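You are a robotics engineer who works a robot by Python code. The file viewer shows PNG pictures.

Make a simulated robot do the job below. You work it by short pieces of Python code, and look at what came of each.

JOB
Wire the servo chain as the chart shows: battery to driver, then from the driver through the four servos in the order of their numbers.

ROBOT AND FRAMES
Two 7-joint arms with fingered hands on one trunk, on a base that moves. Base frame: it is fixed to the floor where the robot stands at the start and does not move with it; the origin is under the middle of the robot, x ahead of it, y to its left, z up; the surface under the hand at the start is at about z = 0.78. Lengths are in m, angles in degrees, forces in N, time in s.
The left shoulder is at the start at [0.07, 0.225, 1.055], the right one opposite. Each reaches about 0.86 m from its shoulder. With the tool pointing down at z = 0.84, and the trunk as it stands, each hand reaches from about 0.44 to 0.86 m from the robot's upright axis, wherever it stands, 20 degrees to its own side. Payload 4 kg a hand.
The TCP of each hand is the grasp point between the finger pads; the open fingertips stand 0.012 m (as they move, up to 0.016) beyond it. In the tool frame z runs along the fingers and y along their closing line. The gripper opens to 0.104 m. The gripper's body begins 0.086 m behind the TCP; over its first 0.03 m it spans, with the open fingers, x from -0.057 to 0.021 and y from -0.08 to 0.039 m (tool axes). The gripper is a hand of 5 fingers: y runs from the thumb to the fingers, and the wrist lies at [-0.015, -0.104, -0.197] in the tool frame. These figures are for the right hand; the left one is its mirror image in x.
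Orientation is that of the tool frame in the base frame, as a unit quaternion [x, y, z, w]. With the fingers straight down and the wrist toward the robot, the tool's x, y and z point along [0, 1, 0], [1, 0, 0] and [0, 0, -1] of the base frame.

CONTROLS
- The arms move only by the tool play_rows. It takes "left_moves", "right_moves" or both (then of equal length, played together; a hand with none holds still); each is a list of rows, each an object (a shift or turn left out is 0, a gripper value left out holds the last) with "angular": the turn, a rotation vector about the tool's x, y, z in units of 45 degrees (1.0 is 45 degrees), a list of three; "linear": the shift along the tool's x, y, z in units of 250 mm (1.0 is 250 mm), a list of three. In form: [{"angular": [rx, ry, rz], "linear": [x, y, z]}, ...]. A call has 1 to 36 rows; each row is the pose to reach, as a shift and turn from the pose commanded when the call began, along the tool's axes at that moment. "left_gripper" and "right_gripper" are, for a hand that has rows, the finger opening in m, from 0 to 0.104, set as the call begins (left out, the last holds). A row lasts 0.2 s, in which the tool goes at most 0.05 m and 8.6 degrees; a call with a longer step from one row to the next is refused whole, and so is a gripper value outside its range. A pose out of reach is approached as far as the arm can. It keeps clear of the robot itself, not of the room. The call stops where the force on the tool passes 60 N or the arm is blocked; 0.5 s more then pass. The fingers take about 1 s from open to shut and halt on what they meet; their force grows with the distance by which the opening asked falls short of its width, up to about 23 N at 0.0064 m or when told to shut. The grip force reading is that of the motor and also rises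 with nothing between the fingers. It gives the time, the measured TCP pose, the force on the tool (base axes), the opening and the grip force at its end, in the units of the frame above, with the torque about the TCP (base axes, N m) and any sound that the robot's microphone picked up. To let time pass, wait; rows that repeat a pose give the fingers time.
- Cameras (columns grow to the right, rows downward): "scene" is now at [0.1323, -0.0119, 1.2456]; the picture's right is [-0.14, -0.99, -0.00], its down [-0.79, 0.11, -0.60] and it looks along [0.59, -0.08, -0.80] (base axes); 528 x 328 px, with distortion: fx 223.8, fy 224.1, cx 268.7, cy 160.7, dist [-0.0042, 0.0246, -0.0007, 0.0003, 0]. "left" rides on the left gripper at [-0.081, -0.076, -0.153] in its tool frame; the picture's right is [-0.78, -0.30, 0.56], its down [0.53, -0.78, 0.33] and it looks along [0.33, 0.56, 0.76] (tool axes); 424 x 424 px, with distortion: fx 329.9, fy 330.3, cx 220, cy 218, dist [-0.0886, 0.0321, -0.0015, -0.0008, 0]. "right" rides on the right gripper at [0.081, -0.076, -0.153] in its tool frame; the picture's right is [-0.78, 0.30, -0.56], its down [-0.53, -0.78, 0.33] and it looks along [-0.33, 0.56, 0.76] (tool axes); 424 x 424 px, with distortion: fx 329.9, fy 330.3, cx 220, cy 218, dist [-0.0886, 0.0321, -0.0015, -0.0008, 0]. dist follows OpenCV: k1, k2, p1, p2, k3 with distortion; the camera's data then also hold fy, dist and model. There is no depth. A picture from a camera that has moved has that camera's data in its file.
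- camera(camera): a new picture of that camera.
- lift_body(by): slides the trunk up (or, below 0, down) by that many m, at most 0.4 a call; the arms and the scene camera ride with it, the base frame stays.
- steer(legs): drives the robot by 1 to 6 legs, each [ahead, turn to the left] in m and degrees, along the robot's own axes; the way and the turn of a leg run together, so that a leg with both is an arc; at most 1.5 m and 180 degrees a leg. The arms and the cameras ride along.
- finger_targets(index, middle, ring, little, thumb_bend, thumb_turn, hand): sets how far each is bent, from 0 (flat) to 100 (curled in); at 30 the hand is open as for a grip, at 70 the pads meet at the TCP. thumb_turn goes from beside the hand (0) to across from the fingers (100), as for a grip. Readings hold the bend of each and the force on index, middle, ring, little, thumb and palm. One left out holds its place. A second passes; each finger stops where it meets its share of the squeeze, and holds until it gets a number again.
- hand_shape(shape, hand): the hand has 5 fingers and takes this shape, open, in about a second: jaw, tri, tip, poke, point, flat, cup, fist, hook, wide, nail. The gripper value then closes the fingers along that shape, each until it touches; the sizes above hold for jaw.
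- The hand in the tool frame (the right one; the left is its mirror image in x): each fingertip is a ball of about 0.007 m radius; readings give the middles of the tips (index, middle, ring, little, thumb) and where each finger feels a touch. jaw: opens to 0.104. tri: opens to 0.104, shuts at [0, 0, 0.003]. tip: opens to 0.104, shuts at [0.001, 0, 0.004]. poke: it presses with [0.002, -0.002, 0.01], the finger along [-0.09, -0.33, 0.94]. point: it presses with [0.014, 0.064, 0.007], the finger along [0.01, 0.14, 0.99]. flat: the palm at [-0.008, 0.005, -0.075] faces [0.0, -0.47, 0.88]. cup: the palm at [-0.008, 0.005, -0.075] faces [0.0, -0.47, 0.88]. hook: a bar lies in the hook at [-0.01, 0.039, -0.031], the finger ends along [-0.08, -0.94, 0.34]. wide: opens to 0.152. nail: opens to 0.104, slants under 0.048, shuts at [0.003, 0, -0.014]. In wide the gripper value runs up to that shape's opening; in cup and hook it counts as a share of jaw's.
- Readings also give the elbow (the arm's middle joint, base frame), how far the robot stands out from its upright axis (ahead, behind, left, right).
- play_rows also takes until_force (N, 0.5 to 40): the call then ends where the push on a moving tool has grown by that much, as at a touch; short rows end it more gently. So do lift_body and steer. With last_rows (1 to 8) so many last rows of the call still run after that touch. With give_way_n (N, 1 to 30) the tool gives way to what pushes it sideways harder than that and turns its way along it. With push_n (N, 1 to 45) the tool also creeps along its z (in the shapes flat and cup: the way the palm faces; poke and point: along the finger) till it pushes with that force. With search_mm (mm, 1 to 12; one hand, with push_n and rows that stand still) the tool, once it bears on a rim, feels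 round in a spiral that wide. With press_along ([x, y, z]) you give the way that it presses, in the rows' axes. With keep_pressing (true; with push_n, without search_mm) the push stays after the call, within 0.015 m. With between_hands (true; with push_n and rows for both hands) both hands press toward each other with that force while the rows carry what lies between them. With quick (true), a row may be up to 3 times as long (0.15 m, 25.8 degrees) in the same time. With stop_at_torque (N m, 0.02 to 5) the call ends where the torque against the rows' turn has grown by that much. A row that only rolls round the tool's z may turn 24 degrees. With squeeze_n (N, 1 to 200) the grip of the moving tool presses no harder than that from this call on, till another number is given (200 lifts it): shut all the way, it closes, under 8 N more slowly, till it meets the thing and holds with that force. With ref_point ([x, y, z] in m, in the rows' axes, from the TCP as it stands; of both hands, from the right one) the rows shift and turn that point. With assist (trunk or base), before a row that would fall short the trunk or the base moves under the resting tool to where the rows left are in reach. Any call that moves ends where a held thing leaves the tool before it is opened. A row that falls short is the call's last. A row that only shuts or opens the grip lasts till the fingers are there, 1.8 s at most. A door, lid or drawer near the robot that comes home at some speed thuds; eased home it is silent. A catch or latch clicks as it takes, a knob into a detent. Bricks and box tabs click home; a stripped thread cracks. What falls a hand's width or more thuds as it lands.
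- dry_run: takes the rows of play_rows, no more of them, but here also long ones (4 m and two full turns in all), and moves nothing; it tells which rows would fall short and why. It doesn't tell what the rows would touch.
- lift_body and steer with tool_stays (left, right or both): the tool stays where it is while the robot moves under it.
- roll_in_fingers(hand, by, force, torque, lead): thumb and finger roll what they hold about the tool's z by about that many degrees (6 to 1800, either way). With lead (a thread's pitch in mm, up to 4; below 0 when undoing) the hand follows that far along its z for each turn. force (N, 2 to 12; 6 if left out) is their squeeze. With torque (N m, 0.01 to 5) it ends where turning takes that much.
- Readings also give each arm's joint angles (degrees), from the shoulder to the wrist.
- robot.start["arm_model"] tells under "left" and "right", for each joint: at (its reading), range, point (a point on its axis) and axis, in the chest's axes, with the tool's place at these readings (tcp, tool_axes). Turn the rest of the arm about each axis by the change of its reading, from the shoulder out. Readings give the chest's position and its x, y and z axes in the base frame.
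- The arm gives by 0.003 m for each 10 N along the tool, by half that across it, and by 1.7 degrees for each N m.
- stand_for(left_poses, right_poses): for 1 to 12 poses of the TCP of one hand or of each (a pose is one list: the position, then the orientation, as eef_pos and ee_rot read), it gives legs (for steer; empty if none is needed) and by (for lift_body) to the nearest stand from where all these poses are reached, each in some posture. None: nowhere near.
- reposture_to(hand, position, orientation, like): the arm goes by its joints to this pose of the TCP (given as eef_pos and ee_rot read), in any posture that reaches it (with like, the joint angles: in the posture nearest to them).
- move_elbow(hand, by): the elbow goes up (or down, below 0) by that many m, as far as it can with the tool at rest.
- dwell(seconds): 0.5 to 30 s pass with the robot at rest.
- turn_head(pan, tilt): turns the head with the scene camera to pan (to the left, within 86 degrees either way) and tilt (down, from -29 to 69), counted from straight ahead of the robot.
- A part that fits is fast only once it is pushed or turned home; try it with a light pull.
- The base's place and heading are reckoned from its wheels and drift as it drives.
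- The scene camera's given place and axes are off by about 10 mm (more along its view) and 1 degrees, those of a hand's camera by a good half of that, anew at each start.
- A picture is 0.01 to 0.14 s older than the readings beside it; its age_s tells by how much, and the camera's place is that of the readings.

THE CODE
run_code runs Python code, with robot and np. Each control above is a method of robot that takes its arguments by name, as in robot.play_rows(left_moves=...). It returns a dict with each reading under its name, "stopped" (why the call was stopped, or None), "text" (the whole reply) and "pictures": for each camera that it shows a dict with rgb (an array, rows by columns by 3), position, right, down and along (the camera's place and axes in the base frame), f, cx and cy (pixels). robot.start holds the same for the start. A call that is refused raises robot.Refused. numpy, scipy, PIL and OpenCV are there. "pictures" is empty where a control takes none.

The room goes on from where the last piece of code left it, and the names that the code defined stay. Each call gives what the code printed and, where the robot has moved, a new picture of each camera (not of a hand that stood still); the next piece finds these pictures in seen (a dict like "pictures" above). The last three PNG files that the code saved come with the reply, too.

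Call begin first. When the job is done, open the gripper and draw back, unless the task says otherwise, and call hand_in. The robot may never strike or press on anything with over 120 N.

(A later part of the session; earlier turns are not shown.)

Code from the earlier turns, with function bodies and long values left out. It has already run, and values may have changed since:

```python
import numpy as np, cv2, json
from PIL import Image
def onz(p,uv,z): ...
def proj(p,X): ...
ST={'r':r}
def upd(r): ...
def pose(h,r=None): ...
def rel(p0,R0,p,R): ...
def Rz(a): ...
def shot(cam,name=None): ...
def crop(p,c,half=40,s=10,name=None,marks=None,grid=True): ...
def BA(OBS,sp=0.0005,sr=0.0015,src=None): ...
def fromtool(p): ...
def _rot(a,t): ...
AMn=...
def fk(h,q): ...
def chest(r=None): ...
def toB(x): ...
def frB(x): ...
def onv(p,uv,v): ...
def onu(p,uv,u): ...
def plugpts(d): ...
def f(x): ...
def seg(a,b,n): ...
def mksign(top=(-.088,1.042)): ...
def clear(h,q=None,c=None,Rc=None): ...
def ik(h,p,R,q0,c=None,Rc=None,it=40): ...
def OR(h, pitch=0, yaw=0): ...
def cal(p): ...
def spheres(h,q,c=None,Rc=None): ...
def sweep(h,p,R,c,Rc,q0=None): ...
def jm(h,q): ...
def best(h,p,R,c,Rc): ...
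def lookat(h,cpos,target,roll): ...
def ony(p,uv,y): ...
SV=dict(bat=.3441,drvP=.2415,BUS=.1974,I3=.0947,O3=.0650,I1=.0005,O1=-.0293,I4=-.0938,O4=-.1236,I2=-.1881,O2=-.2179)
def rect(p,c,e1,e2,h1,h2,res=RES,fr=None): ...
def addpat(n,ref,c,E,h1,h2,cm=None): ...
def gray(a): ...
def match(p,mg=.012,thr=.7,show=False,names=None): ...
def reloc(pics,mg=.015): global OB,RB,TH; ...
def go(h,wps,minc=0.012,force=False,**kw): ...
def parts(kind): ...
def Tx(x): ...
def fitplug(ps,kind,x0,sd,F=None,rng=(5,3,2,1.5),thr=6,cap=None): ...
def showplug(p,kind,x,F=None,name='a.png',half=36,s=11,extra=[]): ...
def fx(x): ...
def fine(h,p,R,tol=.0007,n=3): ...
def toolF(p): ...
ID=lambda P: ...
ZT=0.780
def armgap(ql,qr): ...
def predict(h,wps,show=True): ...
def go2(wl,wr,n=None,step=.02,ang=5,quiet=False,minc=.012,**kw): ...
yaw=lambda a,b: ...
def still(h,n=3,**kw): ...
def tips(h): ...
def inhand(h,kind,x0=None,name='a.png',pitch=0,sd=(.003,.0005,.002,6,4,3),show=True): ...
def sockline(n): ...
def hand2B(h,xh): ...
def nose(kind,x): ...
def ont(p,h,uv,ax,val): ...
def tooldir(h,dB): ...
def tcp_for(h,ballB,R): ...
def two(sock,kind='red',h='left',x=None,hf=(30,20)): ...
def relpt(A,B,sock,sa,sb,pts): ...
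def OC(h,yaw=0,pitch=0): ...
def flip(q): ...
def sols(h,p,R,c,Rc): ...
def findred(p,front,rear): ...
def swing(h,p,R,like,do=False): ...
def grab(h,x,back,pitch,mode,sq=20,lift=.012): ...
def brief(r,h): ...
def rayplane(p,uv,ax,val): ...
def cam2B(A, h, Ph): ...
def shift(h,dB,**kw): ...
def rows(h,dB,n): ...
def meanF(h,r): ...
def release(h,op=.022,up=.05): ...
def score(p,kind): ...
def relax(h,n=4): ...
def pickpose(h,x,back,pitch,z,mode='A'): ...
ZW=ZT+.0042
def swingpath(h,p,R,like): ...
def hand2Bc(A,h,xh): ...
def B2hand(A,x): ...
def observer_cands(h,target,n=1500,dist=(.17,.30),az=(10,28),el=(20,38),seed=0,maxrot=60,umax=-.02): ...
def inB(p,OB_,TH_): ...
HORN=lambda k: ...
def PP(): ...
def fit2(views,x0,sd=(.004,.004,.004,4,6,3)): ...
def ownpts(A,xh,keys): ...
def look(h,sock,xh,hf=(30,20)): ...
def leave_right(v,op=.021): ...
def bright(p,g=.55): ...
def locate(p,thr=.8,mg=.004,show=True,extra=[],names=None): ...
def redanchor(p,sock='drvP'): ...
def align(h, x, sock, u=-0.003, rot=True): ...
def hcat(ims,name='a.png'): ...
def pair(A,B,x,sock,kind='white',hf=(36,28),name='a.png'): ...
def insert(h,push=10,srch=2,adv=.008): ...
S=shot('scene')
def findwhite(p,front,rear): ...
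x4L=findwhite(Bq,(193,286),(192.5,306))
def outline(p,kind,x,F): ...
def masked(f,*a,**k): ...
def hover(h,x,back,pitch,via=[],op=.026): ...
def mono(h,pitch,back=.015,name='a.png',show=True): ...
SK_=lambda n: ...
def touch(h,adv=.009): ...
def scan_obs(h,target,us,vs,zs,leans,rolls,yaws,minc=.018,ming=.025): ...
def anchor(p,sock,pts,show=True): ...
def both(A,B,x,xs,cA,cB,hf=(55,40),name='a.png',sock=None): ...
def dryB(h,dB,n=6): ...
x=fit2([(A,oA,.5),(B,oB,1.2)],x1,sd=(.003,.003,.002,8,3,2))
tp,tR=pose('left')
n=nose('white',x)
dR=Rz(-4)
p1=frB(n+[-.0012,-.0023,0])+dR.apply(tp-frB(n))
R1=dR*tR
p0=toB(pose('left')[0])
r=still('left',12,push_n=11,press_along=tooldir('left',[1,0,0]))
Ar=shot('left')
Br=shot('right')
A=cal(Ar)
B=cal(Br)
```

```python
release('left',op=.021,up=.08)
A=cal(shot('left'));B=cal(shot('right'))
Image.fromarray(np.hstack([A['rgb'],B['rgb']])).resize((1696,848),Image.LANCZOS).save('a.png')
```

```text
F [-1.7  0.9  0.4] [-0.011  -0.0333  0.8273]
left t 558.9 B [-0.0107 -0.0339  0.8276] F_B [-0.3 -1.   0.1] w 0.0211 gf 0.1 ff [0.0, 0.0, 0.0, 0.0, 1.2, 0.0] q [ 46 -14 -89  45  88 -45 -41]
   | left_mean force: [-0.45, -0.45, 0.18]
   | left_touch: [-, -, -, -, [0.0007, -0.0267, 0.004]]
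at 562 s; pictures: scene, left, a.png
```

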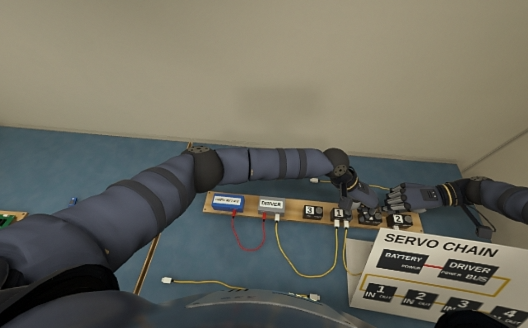

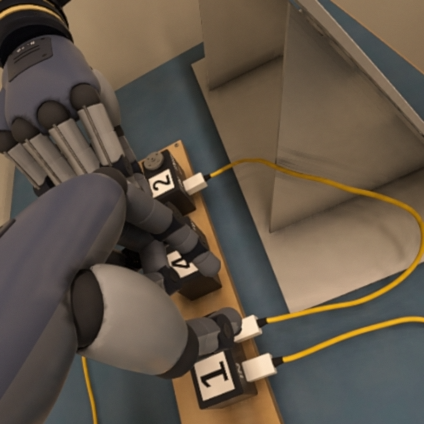

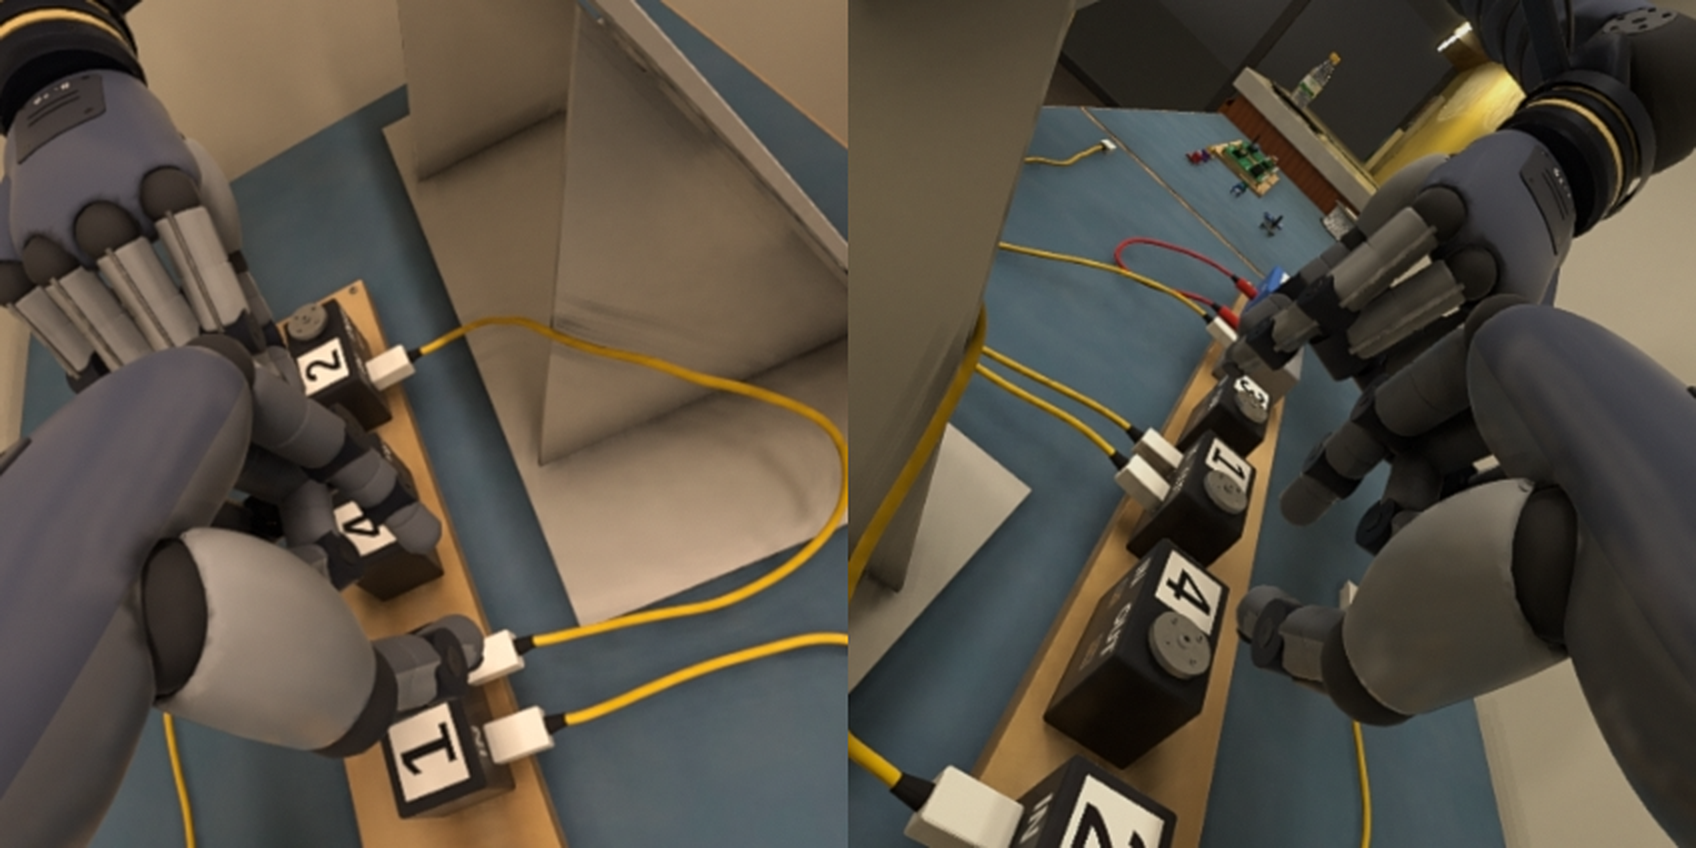

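```python
r=go('left',[(frB([-.01,.03,.94]),OR('left',14,0)),(frB([0,.2,.96]),OR('left',14,5))],step=.03,ang=6)
r=go('right',[(frB([.02,-.12,.95]),OR('right',21,0)),(frB([.02,-.05,.98]),OR('right',21,0))],step=.02,ang=5)
r=upd(robot.lift_body(by=.05));print(r['chest position']);brief(r,'left');brief(r,'right');print(clear('left'),clear('right'))
print(fx(x4L))
```

```text
left t 563.9 B [-0.0007  0.2007  0.9616] F_B [-0.1 -1.2  0.9] w 0.0201 gf 0.1 ff [0.0, 0.1, 0.1, 0.1, 0.1, 0.0] q [ 59  34 -89 104  88 -49 -21]
   err [-0.8301  0.613   1.6079] 0.39
right t 566.7 B [ 0.0194 -0.0512  0.98  ] F_B [ 0.9 -0.1  0.1] w 0.0216 gf 0.1 ff [0.1, 0.0, 0.1, 0.0, 0.0, 0.0] q [  85   58 -119   92  -45   59  106]
   err [-0.3927 -1.2528  0.0079] 0.33
[0.1973, -0.1509, 1.403]
left t 567.9 B [-0.0012  0.1993  1.0094] F_B [-0.3  0.2 -0.3] w 0.0201 gf 0.1 ff [0.0, 0.0, 0.1, 0.0, 0.0, 0.0] q [ 59  34 -89 103  88 -49 -21]
right t 567.9 B [ 0.0202 -0.0521  1.0303] F_B [0.2 1.1 1.1] w 0.0216 gf 0.0 ff [0.1, 0.0, 0.0, 0.1, 0.1, 0.0] q [  86   58 -120   92  -44   59  106]
{'upper': 0.56, 'fore': 0.36, 'wrist': 0.365, 'cam': 0.333, 'stalk': 0.337, 'palm': 0.24, 'fing': 0.219, 'wallR': 0.677, 'table': 0.366} {'upper': 0.284, 'fore': 0.211, 'wrist': 0.221, 'cam': 0.182, 'stalk': 0.19, 'palm': 0.138, 'fing': 0.109, 'wallR': 0.167, 'table': 0.377}
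pos [164.3  76.2 784.2] ypr [96.5  0.  -0. ]
at 568 s; pictures: scene, right, left
```

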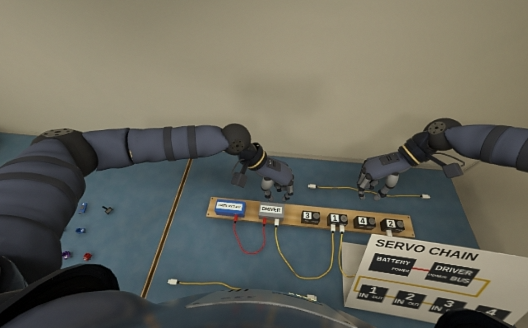

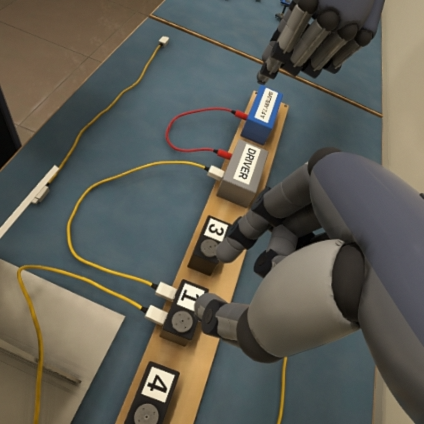

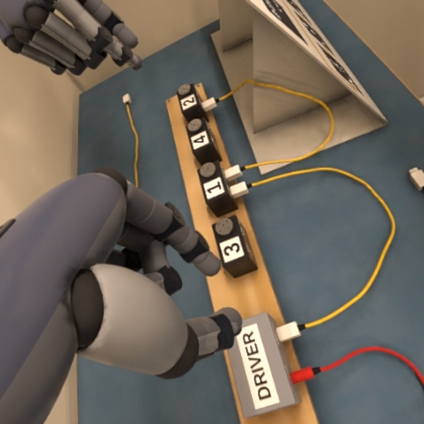

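```python
p_,R_=pickpose('left',x4L,.016,14,ZT+.022);print(toB(p_))
c,Rc=chest()
print(sols('left',p_,R_,c,Rc))
print(sols('left',frB([.12,.55,.82]),R_,c,Rc))
pT=frB([.13,.13,.96])
for like in ([52,20,-60,60,0,-40,60],[60,35,-90,90,0,-60,60],[60,35,-90,90,90,-60,-60]):
    swing('left',pT,R_,like)
predict('left',[(frB([.1,.2,.98]),OR('left',14,50)),(pT,R_),(p_,R_)])
```

```text
[0.167  0.0612 0.8054]
[([41, -16, -88, 28, 3, -37, 100], {}), ([32, -19, -54, 28, 159, 36, -96], {})]
[([35, 55, -84, 74, 7, -12, 93], {}), ([59, 51, -124, 74, 145, 16, -22], {})]
q1 [ 31.   8. -64.  90.  -0. -73.  77.] e 0.0 box [-0.18  0.05  0.96] [0.17 0.64 1.31] {'arms': 0.072}
q1 [ 43.  12. -79.  90.   8. -72.  91.] e 0.0 box [-0.13  0.05  0.95] [0.17 0.64 1.31] {'arms': 0.072}
q1 [ 34.   9. -67.  90.   2. -73.  81.] e 0.0001 box [-0.16  0.05  0.96] [0.17 0.64 1.31] {'arms': 0.072}
left pred q [ 38. -17. -76.  28.  -5. -37.  94.] err 0.0001 jm 6.4 {'arms': 0.03}
at 568 s; pictures: none, as the robot has not moved
```

```python
r=go('right',[(frB([.03,-.14,1.05]),OR('right',21,0))],step=.03)
r=go('left',[(frB([.1,.2,.98]),OR('left',14,50)),(frB([.15,.10,.93]),R_)],step=.03,ang=7)
def dryto(h,wps):
    p0,R0=pose(h);r=robot.dry_run(**{h+'_moves':[rel(p0,R0,p,R) for p,R in wps]});print(r['text'].split('\n')[0][:500])
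dryto('left',[(p_+[0,0,.07],R_),(p_+[0,0,.03],R_),(p_,R_),(p_-[0,0,.017],R_)])
```

```text
right t 569.2 B [ 0.0283 -0.1402  1.0515] F_B [ 0.4  0.1 -0.1] w 0.0216 gf 0.0 ff [0.0, 0.0, 0.0, 0.1, 0.0, 0.0] q [  87   64 -118   84  -43   72   97]
   err [-1.6138 -0.4173  1.5079] 0.22
left t 572.7 B [0.1514 0.1007 0.9295] F_B [-0.4 -0.2  0. ] w 0.0201 gf 0.2 ff [0.0, 0.0, 0.0, 0.0, 0.1, 0.1] q [ 38   3 -72  77   3 -66  84]
   err [ 1.2767  0.9166 -0.4921] 0.18
left hand would fall short: row 3, 4 (row 3: the arm would meet the robot's body; short by 0.013 m and 0.0 degrees; the last pose is in reach with the trunk moved by -0.1 m; with assist the robot looks for a place from which the rows are in reach)
at 573 s; pictures: scene, right, left
```

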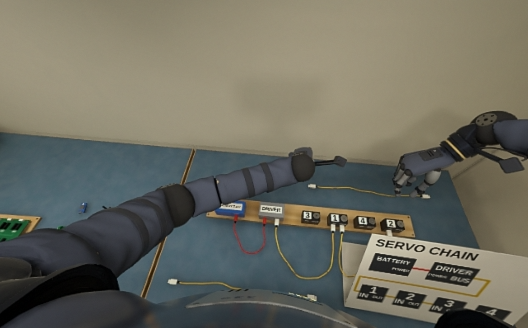

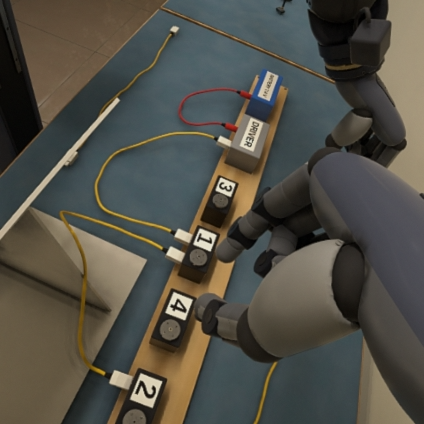

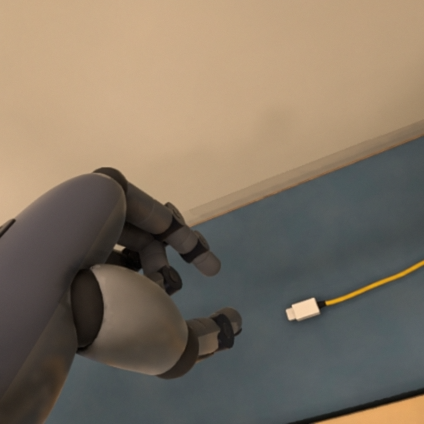

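```python
c,Rc=chest();c2=c+[0,0,-.1]
q,e=ik('right',*pose('right'),ST['r']['right_joint angles'],c2,Rc);print(q.round(),e,clear('right',q,c2,Rc))
q,e=ik('left',p_-[0,0,.015],R_,ST['r']['left_joint angles'],c2,Rc);print(q.round(),e,clear('left',q,c2,Rc))
r=upd(robot.lift_body(by=-.06,tool_stays='right'));brief(r,'left');brief(r,'right')
r=upd(robot.lift_body(by=-.04,tool_stays='both'));brief(r,'left');brief(r,'right');print(clear('right'),r['chest position'])
dryto('left',[(p_+[0,0,.07],R_),(p_+[0,0,.03],R_),(p_,R_),(p_-[0,0,.017],R_)])
```

```text
[ 100.   70. -116.   91.  -45.   81.  107.] 1.4220994074850413e-06 {'upper': 0.232, 'fore': 0.196, 'wrist': 0.24, 'cam': 0.202, 'stalk': 0.21, 'palm': 0.153, 'fing': 0.119, 'wallR': 0.135, 'table': 0.397}
[ 39.  -6. -73.  58.   0. -57.  86.] 3.7827781062376715e-06 {'upper': 0.348, 'fore': 0.171, 'wrist': 0.176, 'cam': 0.169, 'stalk': 0.192, 'palm': 0.213, 'fing': 0.253, 'wallR': 0.503, 'table': 0.146}
left t 574.2 B [0.1519 0.1001 0.8696] F_B [-0.5 -0.1  0.3] w 0.0201 gf 0.1 ff [0.0, 0.1, 0.0, 0.0, 0.0, 0.0] q [ 38   4 -72  76   3 -66  85]
right t 574.2 B [ 0.0291 -0.1404  1.0506] F_B [-0.9 -0.1  1. ] w 0.0216 gf 0.1 ff [0.0, 0.0, 0.1, 0.0, 0.0, 0.0] q [  95   68 -118   88  -44   77  103]
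left t 575.5 B [0.151  0.0994 0.87  ] F_B [ 0.7 -0.1  0.7] w 0.0201 gf 0.0 ff [0.1, 0.0, 0.1, 0.0, 0.0, 0.0] q [ 40   4 -71  82   5 -72  83]
right t 575.5 B [ 0.029  -0.14    1.0508] F_B [1.3 0.6 0.7] w 0.0216 gf 0.1 ff [0.1, 0.0, 0.0, 0.0, 0.0, 0.1] q [ 100   69 -116   90  -44   81  107]
{'upper': 0.233, 'fore': 0.198, 'wrist': 0.241, 'cam': 0.203, 'stalk': 0.211, 'palm': 0.155, 'fing': 0.121, 'wallR': 0.134, 'table': 0.397} [0.1968, -0.1515, 1.3041]
every row is in reach
at 575 s; pictures: scene, left
```

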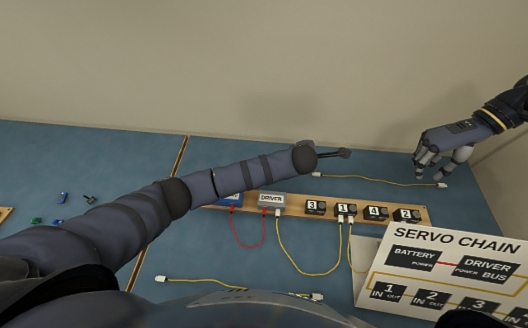

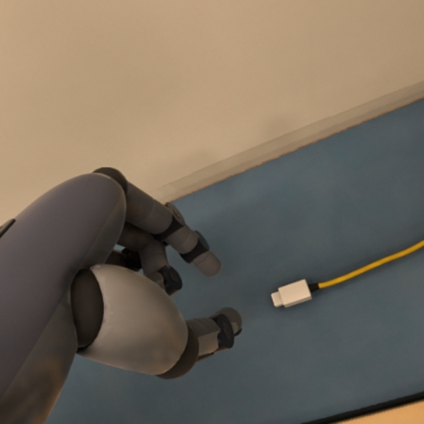

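```python
p=cal(shot('left'));x4=findwhite(p,(279,292),(306,285));print(fx(x4))
x4=hover('left',x4,.016,14)
```

```text
pos [158.9  76.5 784.2] ypr [90.   0.1  0.1]
left pred q [ 39.  -3. -75.  61.   4. -54.  81.] err 0.0 jm 19.5 {}
pos [158.4  77.4 784.2] ypr [91.1  0.1  0.1]
at 577 s; pictures: scene, left, a.png
```

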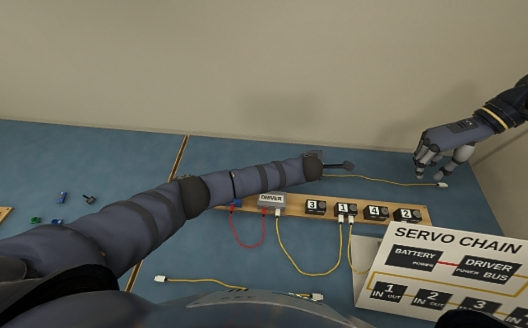

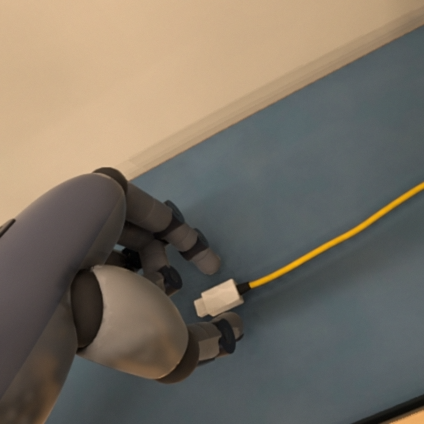

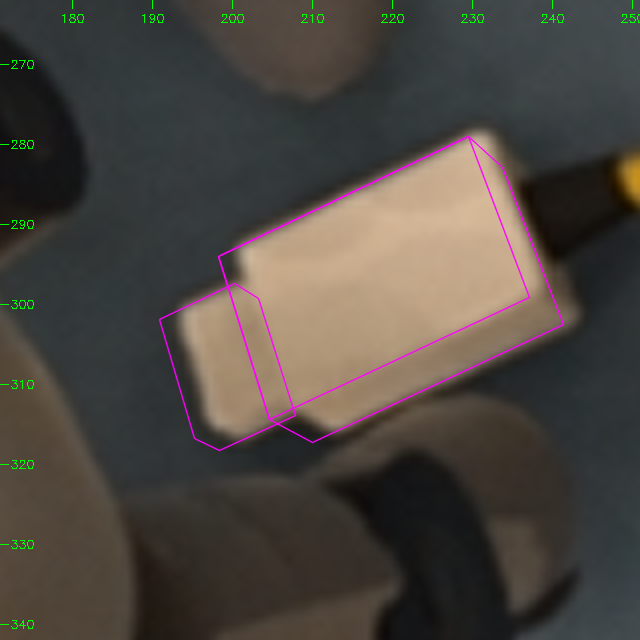

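```python
p=cal(shot('left'))
x4=fit2([(p,dict(FR=(200.5,293),RR=(231.5,278),bRL=(243.5,301.5),bFL=(212.5,316.3),nR=(193.3,300.5)),.5)],x4,sd=(.004,.004,.0001,5,.3,.3));print(fx(x4))
r=grab('left',x4,.016,14,'A',sq=200)
xl=mono('left',14)
```

```text
res [-0.  -0.2  0.6 -0.3  0.4 -0.  -0.6 -0.2 -0.5  0.8]
pos [158.5  75.8 784.2] ypr [91.   0.1  0.1]
left t 580.3 B [0.16   0.0618 0.7929] F_B [-0.3  1.2  3.2] w 0.0239 gf 0.1 ff [0.2, 0.0, 0.0, 0.0, 2.3, 0.0] q [ 44  -3 -83  61   9 -55  88]
   | left_mean force: [-0.04, 0.34, 1.95]
   | left_touch: [-, -, -, -, [0.0061, -0.0226, 0.0125]]
left t 584.2 B [0.1605 0.0628 0.8031] F_B [-0.8 -0.2  0.6] w 0.0051 gf 10.2 ff [10.6, 0.0, 0.0, 0.0, 10.6, 0.0] q [ 47  -2 -86  64  11 -56  90]
   | left_mean force: [0.01, -0.06, 0.03]
   | left_touch: [[-0.0013, 0.0053, 0.0045], -, -, -, [-0.0002, -0.0094, 0.0039]]
   tips [-0.0014, 0.0093, 0.0048] [-0.0004, -0.0138, 0.0033] bend [67.0, 100.0, 100.0, 100.0, 66.0, 100.0]
   inhand pos [18.3  2.  -4. ] ypr [ -1.8 -14.3  -0.1]
at 584 s; pictures: scene, left, a.png
```

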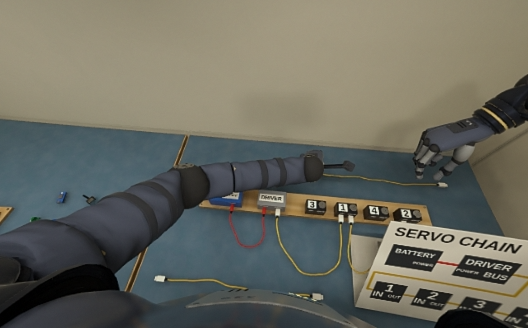

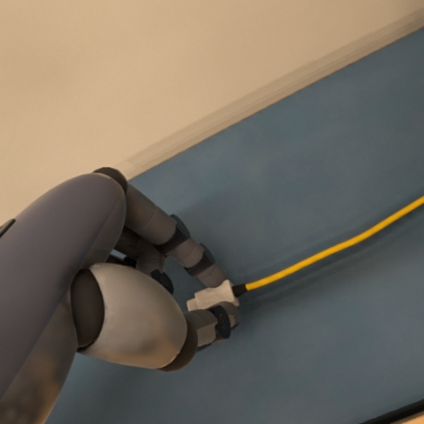

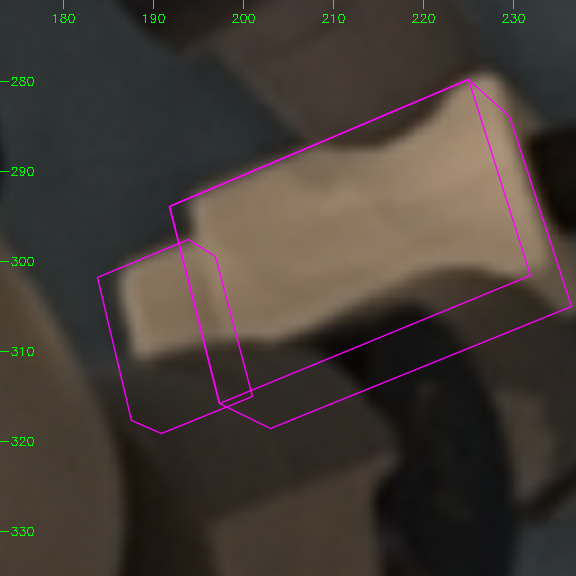

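```python
Rd=pose('left')[1]
r=go('left',[(frB([.15,.15,.825]),Rd),(frB([.135,.35,.825]),Rd),(frB([.13,.53,.825]),Rd)],step=.015)
r=upd(robot.lift_body(by=.1,tool_stays='both'));brief(r,'left');brief(r,'right');print(r['chest position'])
S=cal(shot('scene'));crop(S,(290,200),60,8,'a.png');
```

```text
left t 591.5 B [0.127  0.5298 0.8265] F_B [ 1.1  0.7 -0.1] w 0.0054 gf 9.7 ff [11.6, 0.0, 0.0, 0.1, 11.6, 0.1] q [ 50  66 -91  94  33 -20  71]
   | left_touch: [[-0.0008, 0.0044, 0.004], -, -, -, [-0.0003, -0.0104, 0.004]]
   err [-2.9366 -0.5801  1.5079] 0.16
left t 593.5 B [0.1264 0.5291 0.8255] F_B [-0.6 -0.   0.4] w 0.0052 gf 10.5 ff [11.4, 0.0, 0.1, 0.0, 11.4, 0.0] q [ 38  54 -86  74  22 -11  76]
   | left_touch: [[-0.0007, 0.0048, 0.004], -, -, -, [0.0, -0.0099, 0.0044]]
right t 593.5 B [ 0.0294 -0.1388  1.0501] F_B [-0.2 -0.7 -0.5] w 0.0216 gf 0.1 ff [0.0, 0.0, 0.1, 0.0, 0.0, 0.0] q [  88   64 -119   84  -43   72   97]
[0.1965, -0.1511, 1.399]
Traceback (most recent call last):
  File "code138", line 4, in <module>
    S=cal(shot('scene'));crop(S,(290,200),60,8,'a.png');
  File "code16", line 2, in cal
    def cal(p): return corr(p,M[p['cam']])
                              ~^^^^^^^^^^
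KeyError: 'scene'
at 594 s; pictures: scene, left
```

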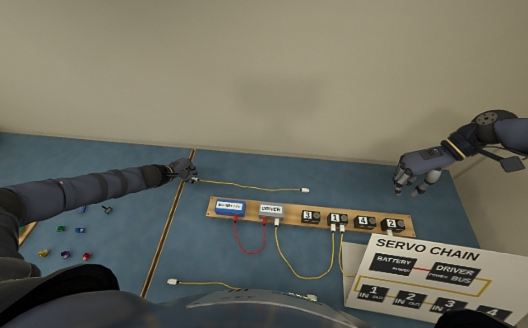

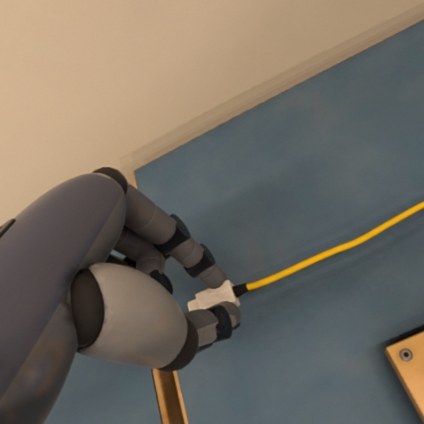

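```python
xg=np.array([.137,.09,ZW,-90,0,0]);p_,R_=pickpose('right',xg,.016,20,ZT+.022)
c,Rc=chest();print(sols('right',p_,R_,c,Rc))
pT=p_+[0,0,.13]
predict('right',[(frB([.08,-.02,1.0]),OR('right',20,-45)),(pT,R_),(p_,R_)])
for like in ([60,35,-90,90,0,-60,60],[60,35,-90,90,-90,-60,150],[60,35,-120,90,-140,40,60]):
    swing('right',pT,R_,like)
print(AMn['right']['rg'])
```

```text
[([58, 25, -124, 73, -10, -29, 142], {'fore': 0.057})]
right pred q [  66.   19. -140.   73.  -14.  -31.  161.] err 0.0039 jm 0.0 {'fore': 0.068}
q1 [ 42.  41. -79.  99.  17. -45.  85.] e 0.0 box [-0.19 -0.36  0.94] [0.23 0.15 1.43] {'fore': 0.084}
q1 [  62.   40. -106.   99.   13.  -40.  107.] e 0.0 box [-0.19 -0.36  0.94] [0.22 0.15 1.43] {}
q1 [  53.   41.  -94.   99. -164.   42.  -83.] e 0.0021 box [-0.19 -0.36  0.92] [0.21 0.15 1.43] {'fore': 0.097}
[[ -66.  170.]
 [ -23.  147.]
 [-147.  147.]
 [   2.  144.]
 [-164.  164.]
 [-115.  115.]
 [-172.  172.]]
at 594 s; pictures: none, as the robot has not moved
```

```python
r=swing('right',pT,R_,[55,40,-97,99,14,-42,100],do=True)
r=go('right',[(p_+[0,0,.07],R_)],step=.02,grip=.026)
p=cal(shot('right'));c=proj(p,frB(xg[:3]))[0];print(c);crop(p,c,50,8,'a.png');
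```

```text
q1 [ 55.  41. -97.  99.  15. -42. 100.] e 0.0001 box [-0.19 -0.36  0.94] [0.22 0.15 1.43] {'fore': 0.099}
right t 596.7 B [0.1374 0.1057 0.934 ] F_B [-0.9  0.3 -0.7] w 0.0215 gf 0.1 ff [0.0, 0.1, 0.0, 0.1, 0.1, 0.1] q [ 54  41 -96  99  15 -42  99]
right t 597.8 B [0.1374 0.1051 0.8763] F_B [ 1.6 -0.9 -0.1] w 0.0249 gf 0.1 ff [0.1, 0.0, 0.1, 0.0, 0.0, 0.1] q [ 48  37 -94  88   9 -35 100]
   err [-0.5861  0.1723  1.019 ] 0.13
[205.7105 324.2845]
at 598 s; pictures: scene, right, a.png
```

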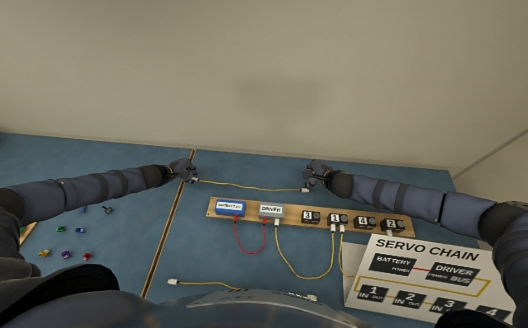

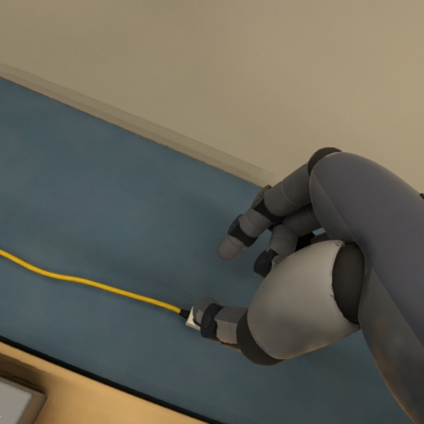

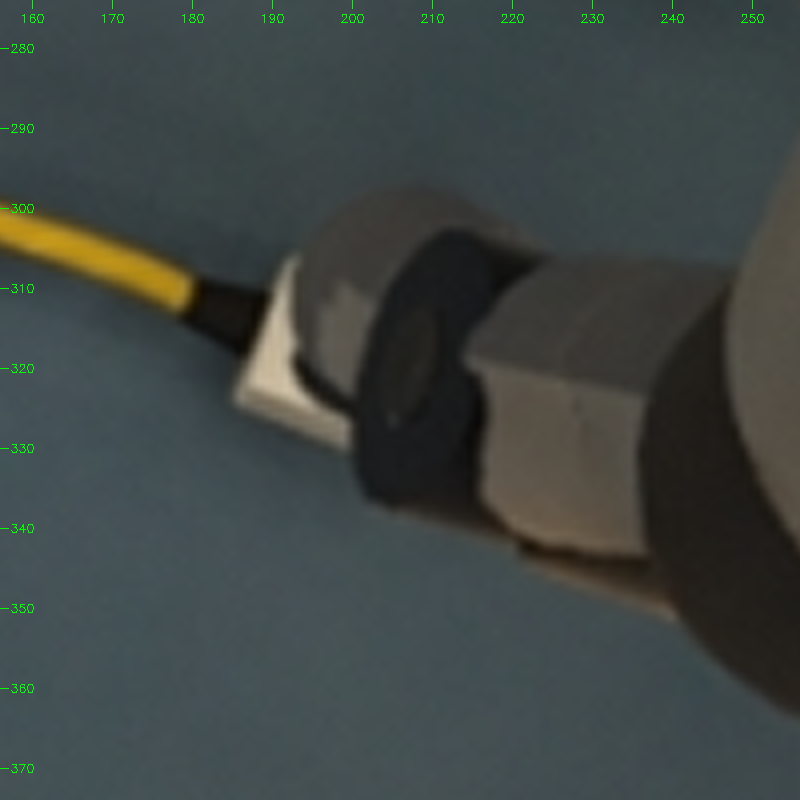

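```python
a=toB(onz(p,(189.5,314),ZW+.004));b=toB(onz(p,(158,303),ZW));print(a,b,yaw(a,b))
xg=np.r_[a[0],a[1]-.0219,ZW,-91,0,0]
x4r=hover('right',xg,.016,20)
```

```text
[0.1385 0.1056 0.7887] [0.1383 0.1319 0.7847] -89.61193773006097
right pred q [ 39.  29. -91.  69.  -2. -25. 105.] err 0.0 jm 51.6 {'upper': 0.075, 'fore': 0.013}
pos [139.9  83.3 784.2] ypr [-90.1  -0.   -0. ]
at 601 s; pictures: scene, right, a.png
```

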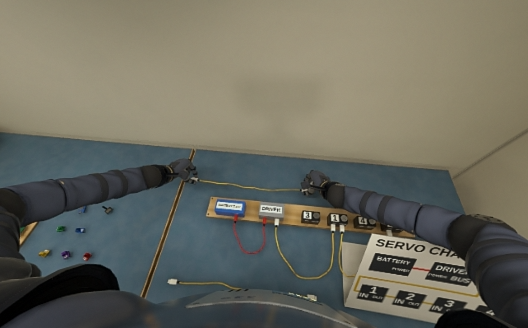

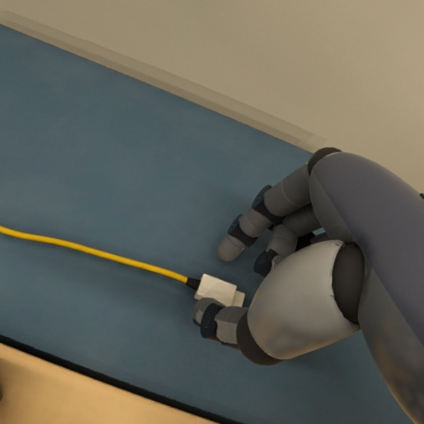

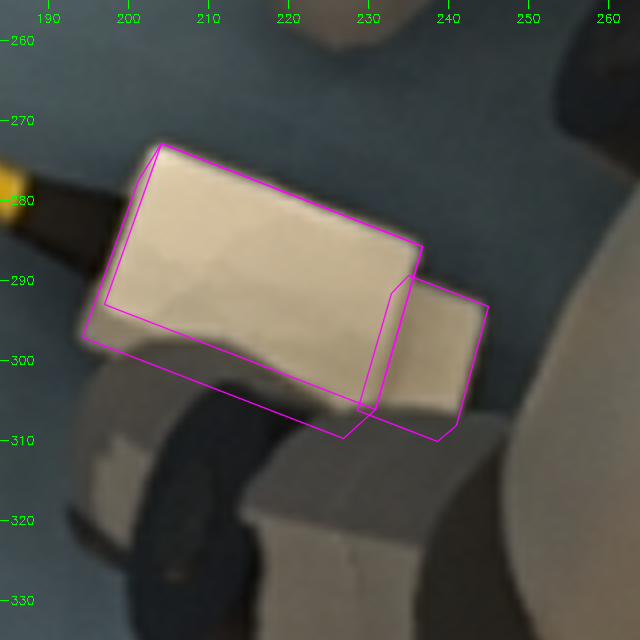

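```python
print(clear('right'))
r=upd(robot.move_elbow(hand='right',by=.07));brief(r,'right');print(clear('right'))
p=cal(shot('right'));x4r=masked(fitplug,p,'white',x4r,[.005,.005,.0001,6,.3,.3],rng=(6,3,2,1.5));print(fx(x4r));im=showplug(p,'white',x4r,half=32,s=9,name=None)
r=grab('right',x4r,.0162,20,'A',sq=200)
xr=mono('right',20,name='b.png');print(clear('right'))
Image.fromarray(im).save('a.png')
```

```text
{'upper': 0.082, 'fore': 0.021, 'wrist': 0.106, 'cam': 0.195, 'stalk': 0.189, 'palm': 0.159, 'fing': 0.248, 'wallR': 0.286, 'table': 0.154}
right t 602.3 B [0.1405 0.0999 0.8065] F_B [-0.1 -0.2 -0.1] w 0.0249 gf 0.0 ff [0.0, 0.1, 0.0, 0.1, 0.0, 0.0] q [  62   23 -132   73  -13  -29  152]
{'upper': 0.156, 'fore': 0.063, 'wrist': 0.106, 'cam': 0.195, 'stalk': 0.19, 'palm': 0.159, 'fing': 0.248, 'wallR': 0.323, 'table': 0.154}
pos [138.9  84.1 784.2] ypr [-90.   -0.1  -0. ]
right t 607.4 B [0.1408 0.0969 0.7937] F_B [-0.5 -0.8  4.2] w 0.025 gf 0.1 ff [0.0, 0.0, 0.0, 0.1, 4.9, 0.0] q [  55   25 -121   69  -12  -26  141]
   | right_mean force: [-0.15, -0.23, 2.43]
   | right_touch: [-, -, -, -, [-0.0068, -0.023, 0.0116]]
right t 611.9 B [0.141  0.0985 0.8033] F_B [-0.1  0.1 -1. ] w 0.0074 gf 22.6 ff [22.1, 0.1, 0.1, 0.0, 22.1, 0.1] q [  56   26 -122   72  -11  -27  140]
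   | right_mean force: [0.13, 0.11, -0.01]
   | right_touch: [[0.001, 0.0068, 0.0045], -, -, -, [0.0007, -0.0072, 0.0029]]
   tips [0.001, 0.0114, 0.0037] [0.0011, -0.0117, 0.0033] bend [67.0, 100.0, 100.0, 100.0, 66.0, 100.0]
   inhand pos [13.2 -1.9  1.5] ypr [  1.1 -21.3  -0.1]
{'upper': 0.133, 'fore': 0.054, 'wrist': 0.108, 'cam': 0.196, 'stalk': 0.192, 'palm': 0.162, 'fing': 0.248, 'wallR': 0.31, 'table': 0.15}
at 612 s; pictures: scene, right, b.png, a.png
```

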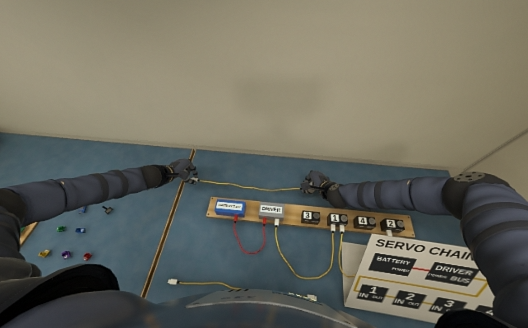

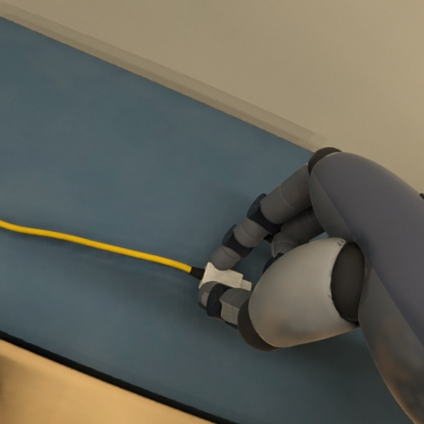

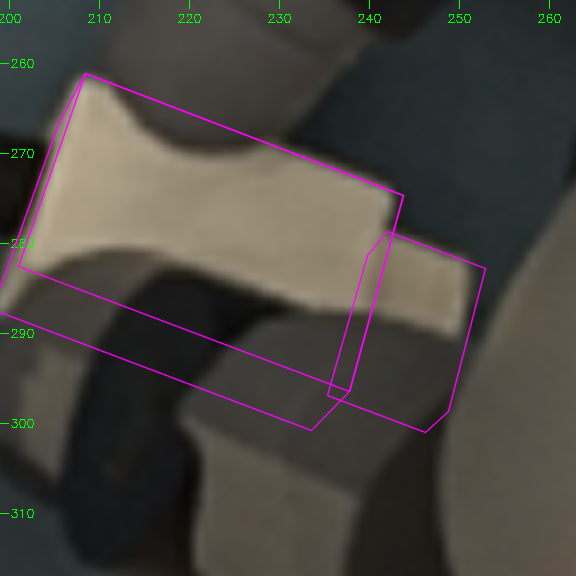

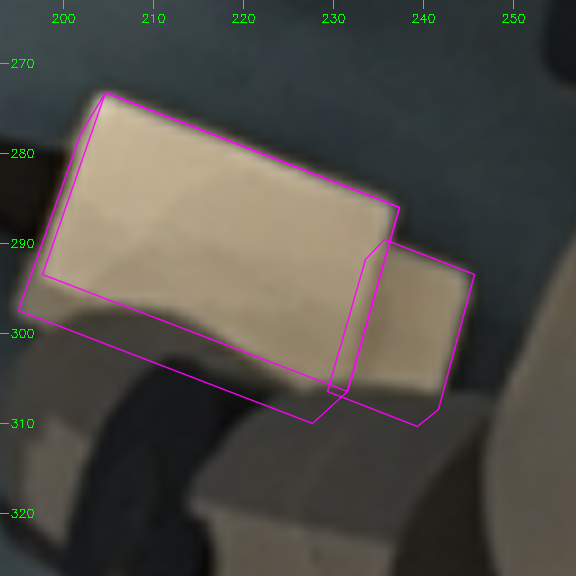

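```python
Rl=pose('left')[1];Rr=pose('right')[1]
wl=[(frB([.12,.50,.87]),Rl),(frB([.08,.45,.97]),Rl)]
wr=[(frB([.135,.10,.86]),Rr),(frB([.09,.10,.97]),Rr)]
r=go2(wl,wr,step=.012)
tl=(frB([0,.40,.97]),OR('left',14,10));tr=(frB([0,.07,.98]),OR('right',21,0))
swing('left',*tl,[52,60,-92,105,95,-35,-40]);swing('right',*tr,[80,42,-122,95,-42,40,105])
```

```text
pred [ 41.  67. -80. 114.  21. -38.  81.] [  80.   39. -129.  113.    6.  -46.  130.] ik 0.0002 maxdist 0.432 {'Rfore': 0.055}
left t 615.4 B [0.0784 0.4506 0.9696] F_B [-0.1  0.3 -0.3] w 0.005 gf 10.4 ff [10.9, 0.1, 0.1, 0.0, 10.8, 0.0] q [ 40  67 -80 114  20 -38  82]
   | left_touch: [[-0.0016, 0.0043, 0.0038], -, -, -, [0.0002, -0.01, 0.0044]]
right t 615.4 B [0.0894 0.0967 0.9694] F_B [-0.6 -0.3  0.3] w 0.0075 gf 22.6 ff [21.8, 0.0, 0.0, 0.0, 21.8, 0.0] q [  77   41 -125  113    7  -46  125]
   | right_touch: [[0.0008, 0.007, 0.004], -, -, -, [0.0007, -0.0074, 0.0029]]
q1 [ 54.  60. -89. 101. 108. -47. -55.] e 0.0 box [-0.26  0.36  0.94] [0.12 0.77 1.35] {}
q1 [  83.   41. -126.   95.  -42.   40.  113.] e 0.0 box [-0.11 -0.28  0.97] [0.14 0.18 1.41] {}
at 615 s; pictures: scene, right, left
```

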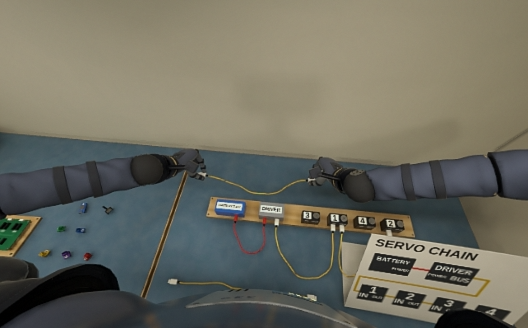

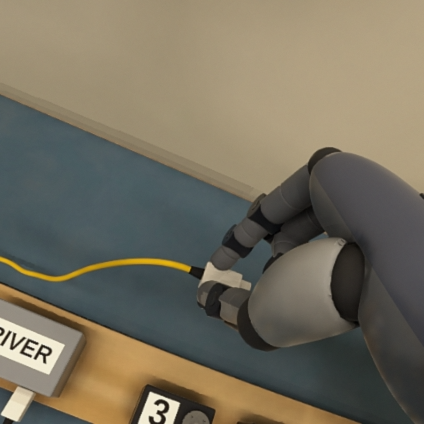

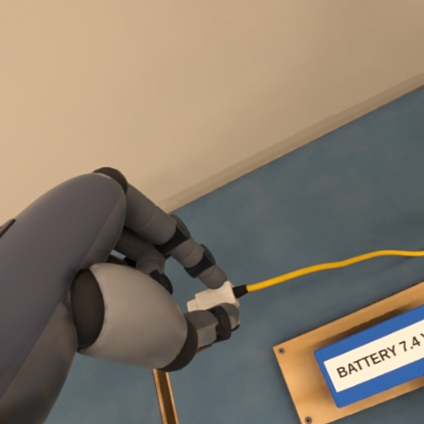

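```python
tl=(frB([0.01,.39,.97]),OR('left',14,10));tr=(frB([0.0,.09,.98]),OR('right',21,0))
swingpath('left',*tl,[52,60,-92,105,95,-35,-40]);print();swingpath('right',*tr,[80,42,-122,95,-42,40,105])
r=swing('left',*tl,[52,60,-92,105,95,-35,-40],do=True)
r=swing('right',*tr,[80,42,-122,95,-42,40,105],do=True)
```

```text
[0.076 0.449 0.97 ] [91. 14.  0.]
   [0.054 0.451 0.95 ] [79.  8.  8.]
   [0.033 0.446 0.941] [63.  7. 14.]
   [0.017 0.434 0.943] [46. 10. 15.]
   [0.009 0.415 0.953] [28. 14. 11.]
   [0.01 0.39 0.97] [10. 14.  0.]

   [0.088 0.098 0.97 ] [-90.  20.  -0.]
   [0.09  0.138 0.986] [-71.  24.   5.]
   [0.075 0.161 0.996] [-51.  25.  10.]
   [0.049 0.162 0.997] [-32.  23.  11.]
   [0.021 0.138 0.989] [-15.  21.   7.]
   [0.   0.09 0.98] [-0. 21.  0.]
q1 [ 55.  58. -89.  99. 108. -47. -53.] e 0.0 box [-0.26  0.35  0.94] [0.12 0.77 1.34] {}
left t 618.5 B [0.0107 0.3907 0.9695] F_B [ 0.   0.2 -1.3] w 0.006 gf 9.8 ff [11.4, 0.0, 0.1, 0.1, 11.4, 0.0] q [ 52  58 -84 100 106 -49 -52]
   | left_touch: [[-0.001, 0.0035, 0.0041], -, -, -, [-0.0018, -0.0097, 0.0035]]
q1 [  83.   38. -126.   96.  -43.   38.  116.] e 0.0 box [-0.1  -0.28  0.97] [0.14 0.19 1.4 ] {}
right t 621.1 B [0.0007 0.0906 0.9798] F_B [-1.4 -1.1 -0.3] w 0.0074 gf 23.3 ff [20.6, 0.0, 0.0, 0.0, 20.6, 0.0] q [  84   38 -127   96  -41   38  115]
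   | right_touch: [[0.0018, 0.0068, 0.0038], -, -, -, [0.0012, -0.0069, 0.0023]]
at 621 s; pictures: scene, right, left
```

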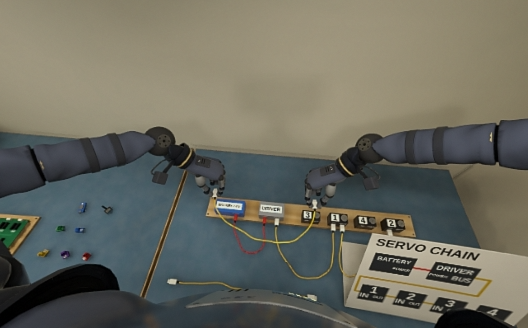

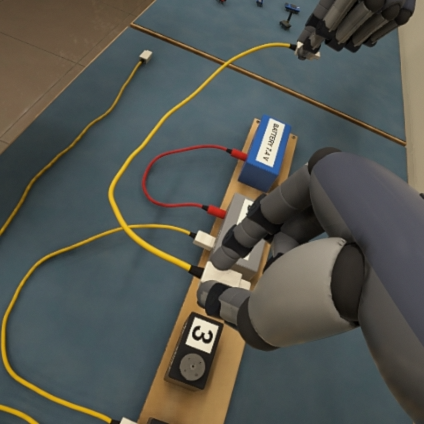

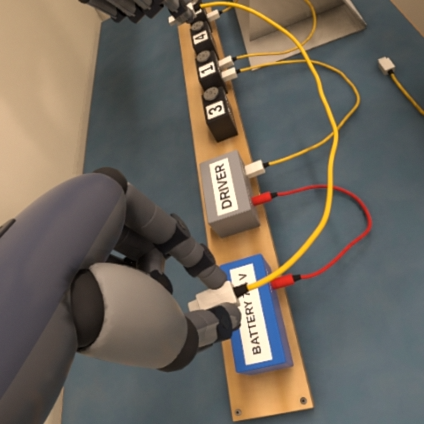

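```python
v2=SV['O2']-.003
wl=[(frB([.02,.39,.97]),OR('left',14,10)),(frB([.02,.27,.96]),OR('left',14,8)),(frB([.0,.125,.94]),OR('left',14,8))]
wr=[(frB([.025,.04,.975]),OR('right',21,-5)),(frB([.025,-.08,.97]),OR('right',22,-5)),(frB([-.005,v2,.95]),OR('right',22,0))]
go2(wl,wr,dry=True)
r=go2(wl,wr,step=.014)
A=cal(shot('right'));B=cal(shot('left'))
Image.fromarray(np.hstack([A['rgb'],B['rgb']])).resize((1696,848),Image.LANCZOS).save('a.png')
```

```text
pred [ 56.  20. -94.  89.  81. -41. -16.] [  75.   61. -124.   65.  -35.   72.   75.] ik 0.0 maxdist 0.35 {}
pred [ 56.  20. -94.  89.  81. -41. -16.] [  75.   61. -124.   65.  -35.   72.   75.] ik 0.0002 maxdist 0.35 {}
left t 626.6 B [-0.0026  0.1241  0.9397] F_B [-0.3 -0.1 -0.3] w 0.0056 gf 10.1 ff [11.5, 0.0, 0.0, 0.1, 11.7, 0.0] q [ 55  20 -94  89  80 -42 -16]
   | left_touch: [[-0.0013, 0.0037, 0.0045], -, -, -, [-0.0009, -0.0098, 0.0038]]
right t 626.6 B [-0.0067 -0.2201  0.9489] F_B [0.8 0.5 0.3] w 0.0073 gf 22.8 ff [21.7, 0.0, 0.0, 0.0, 21.7, 0.1] q [  73   61 -122   64  -36   72   75]
   | right_touch: [[0.001, 0.0072, 0.0043], -, -, -, [0.0008, -0.0072, 0.0027]]
at 627 s; pictures: scene, right, left, a.png
```

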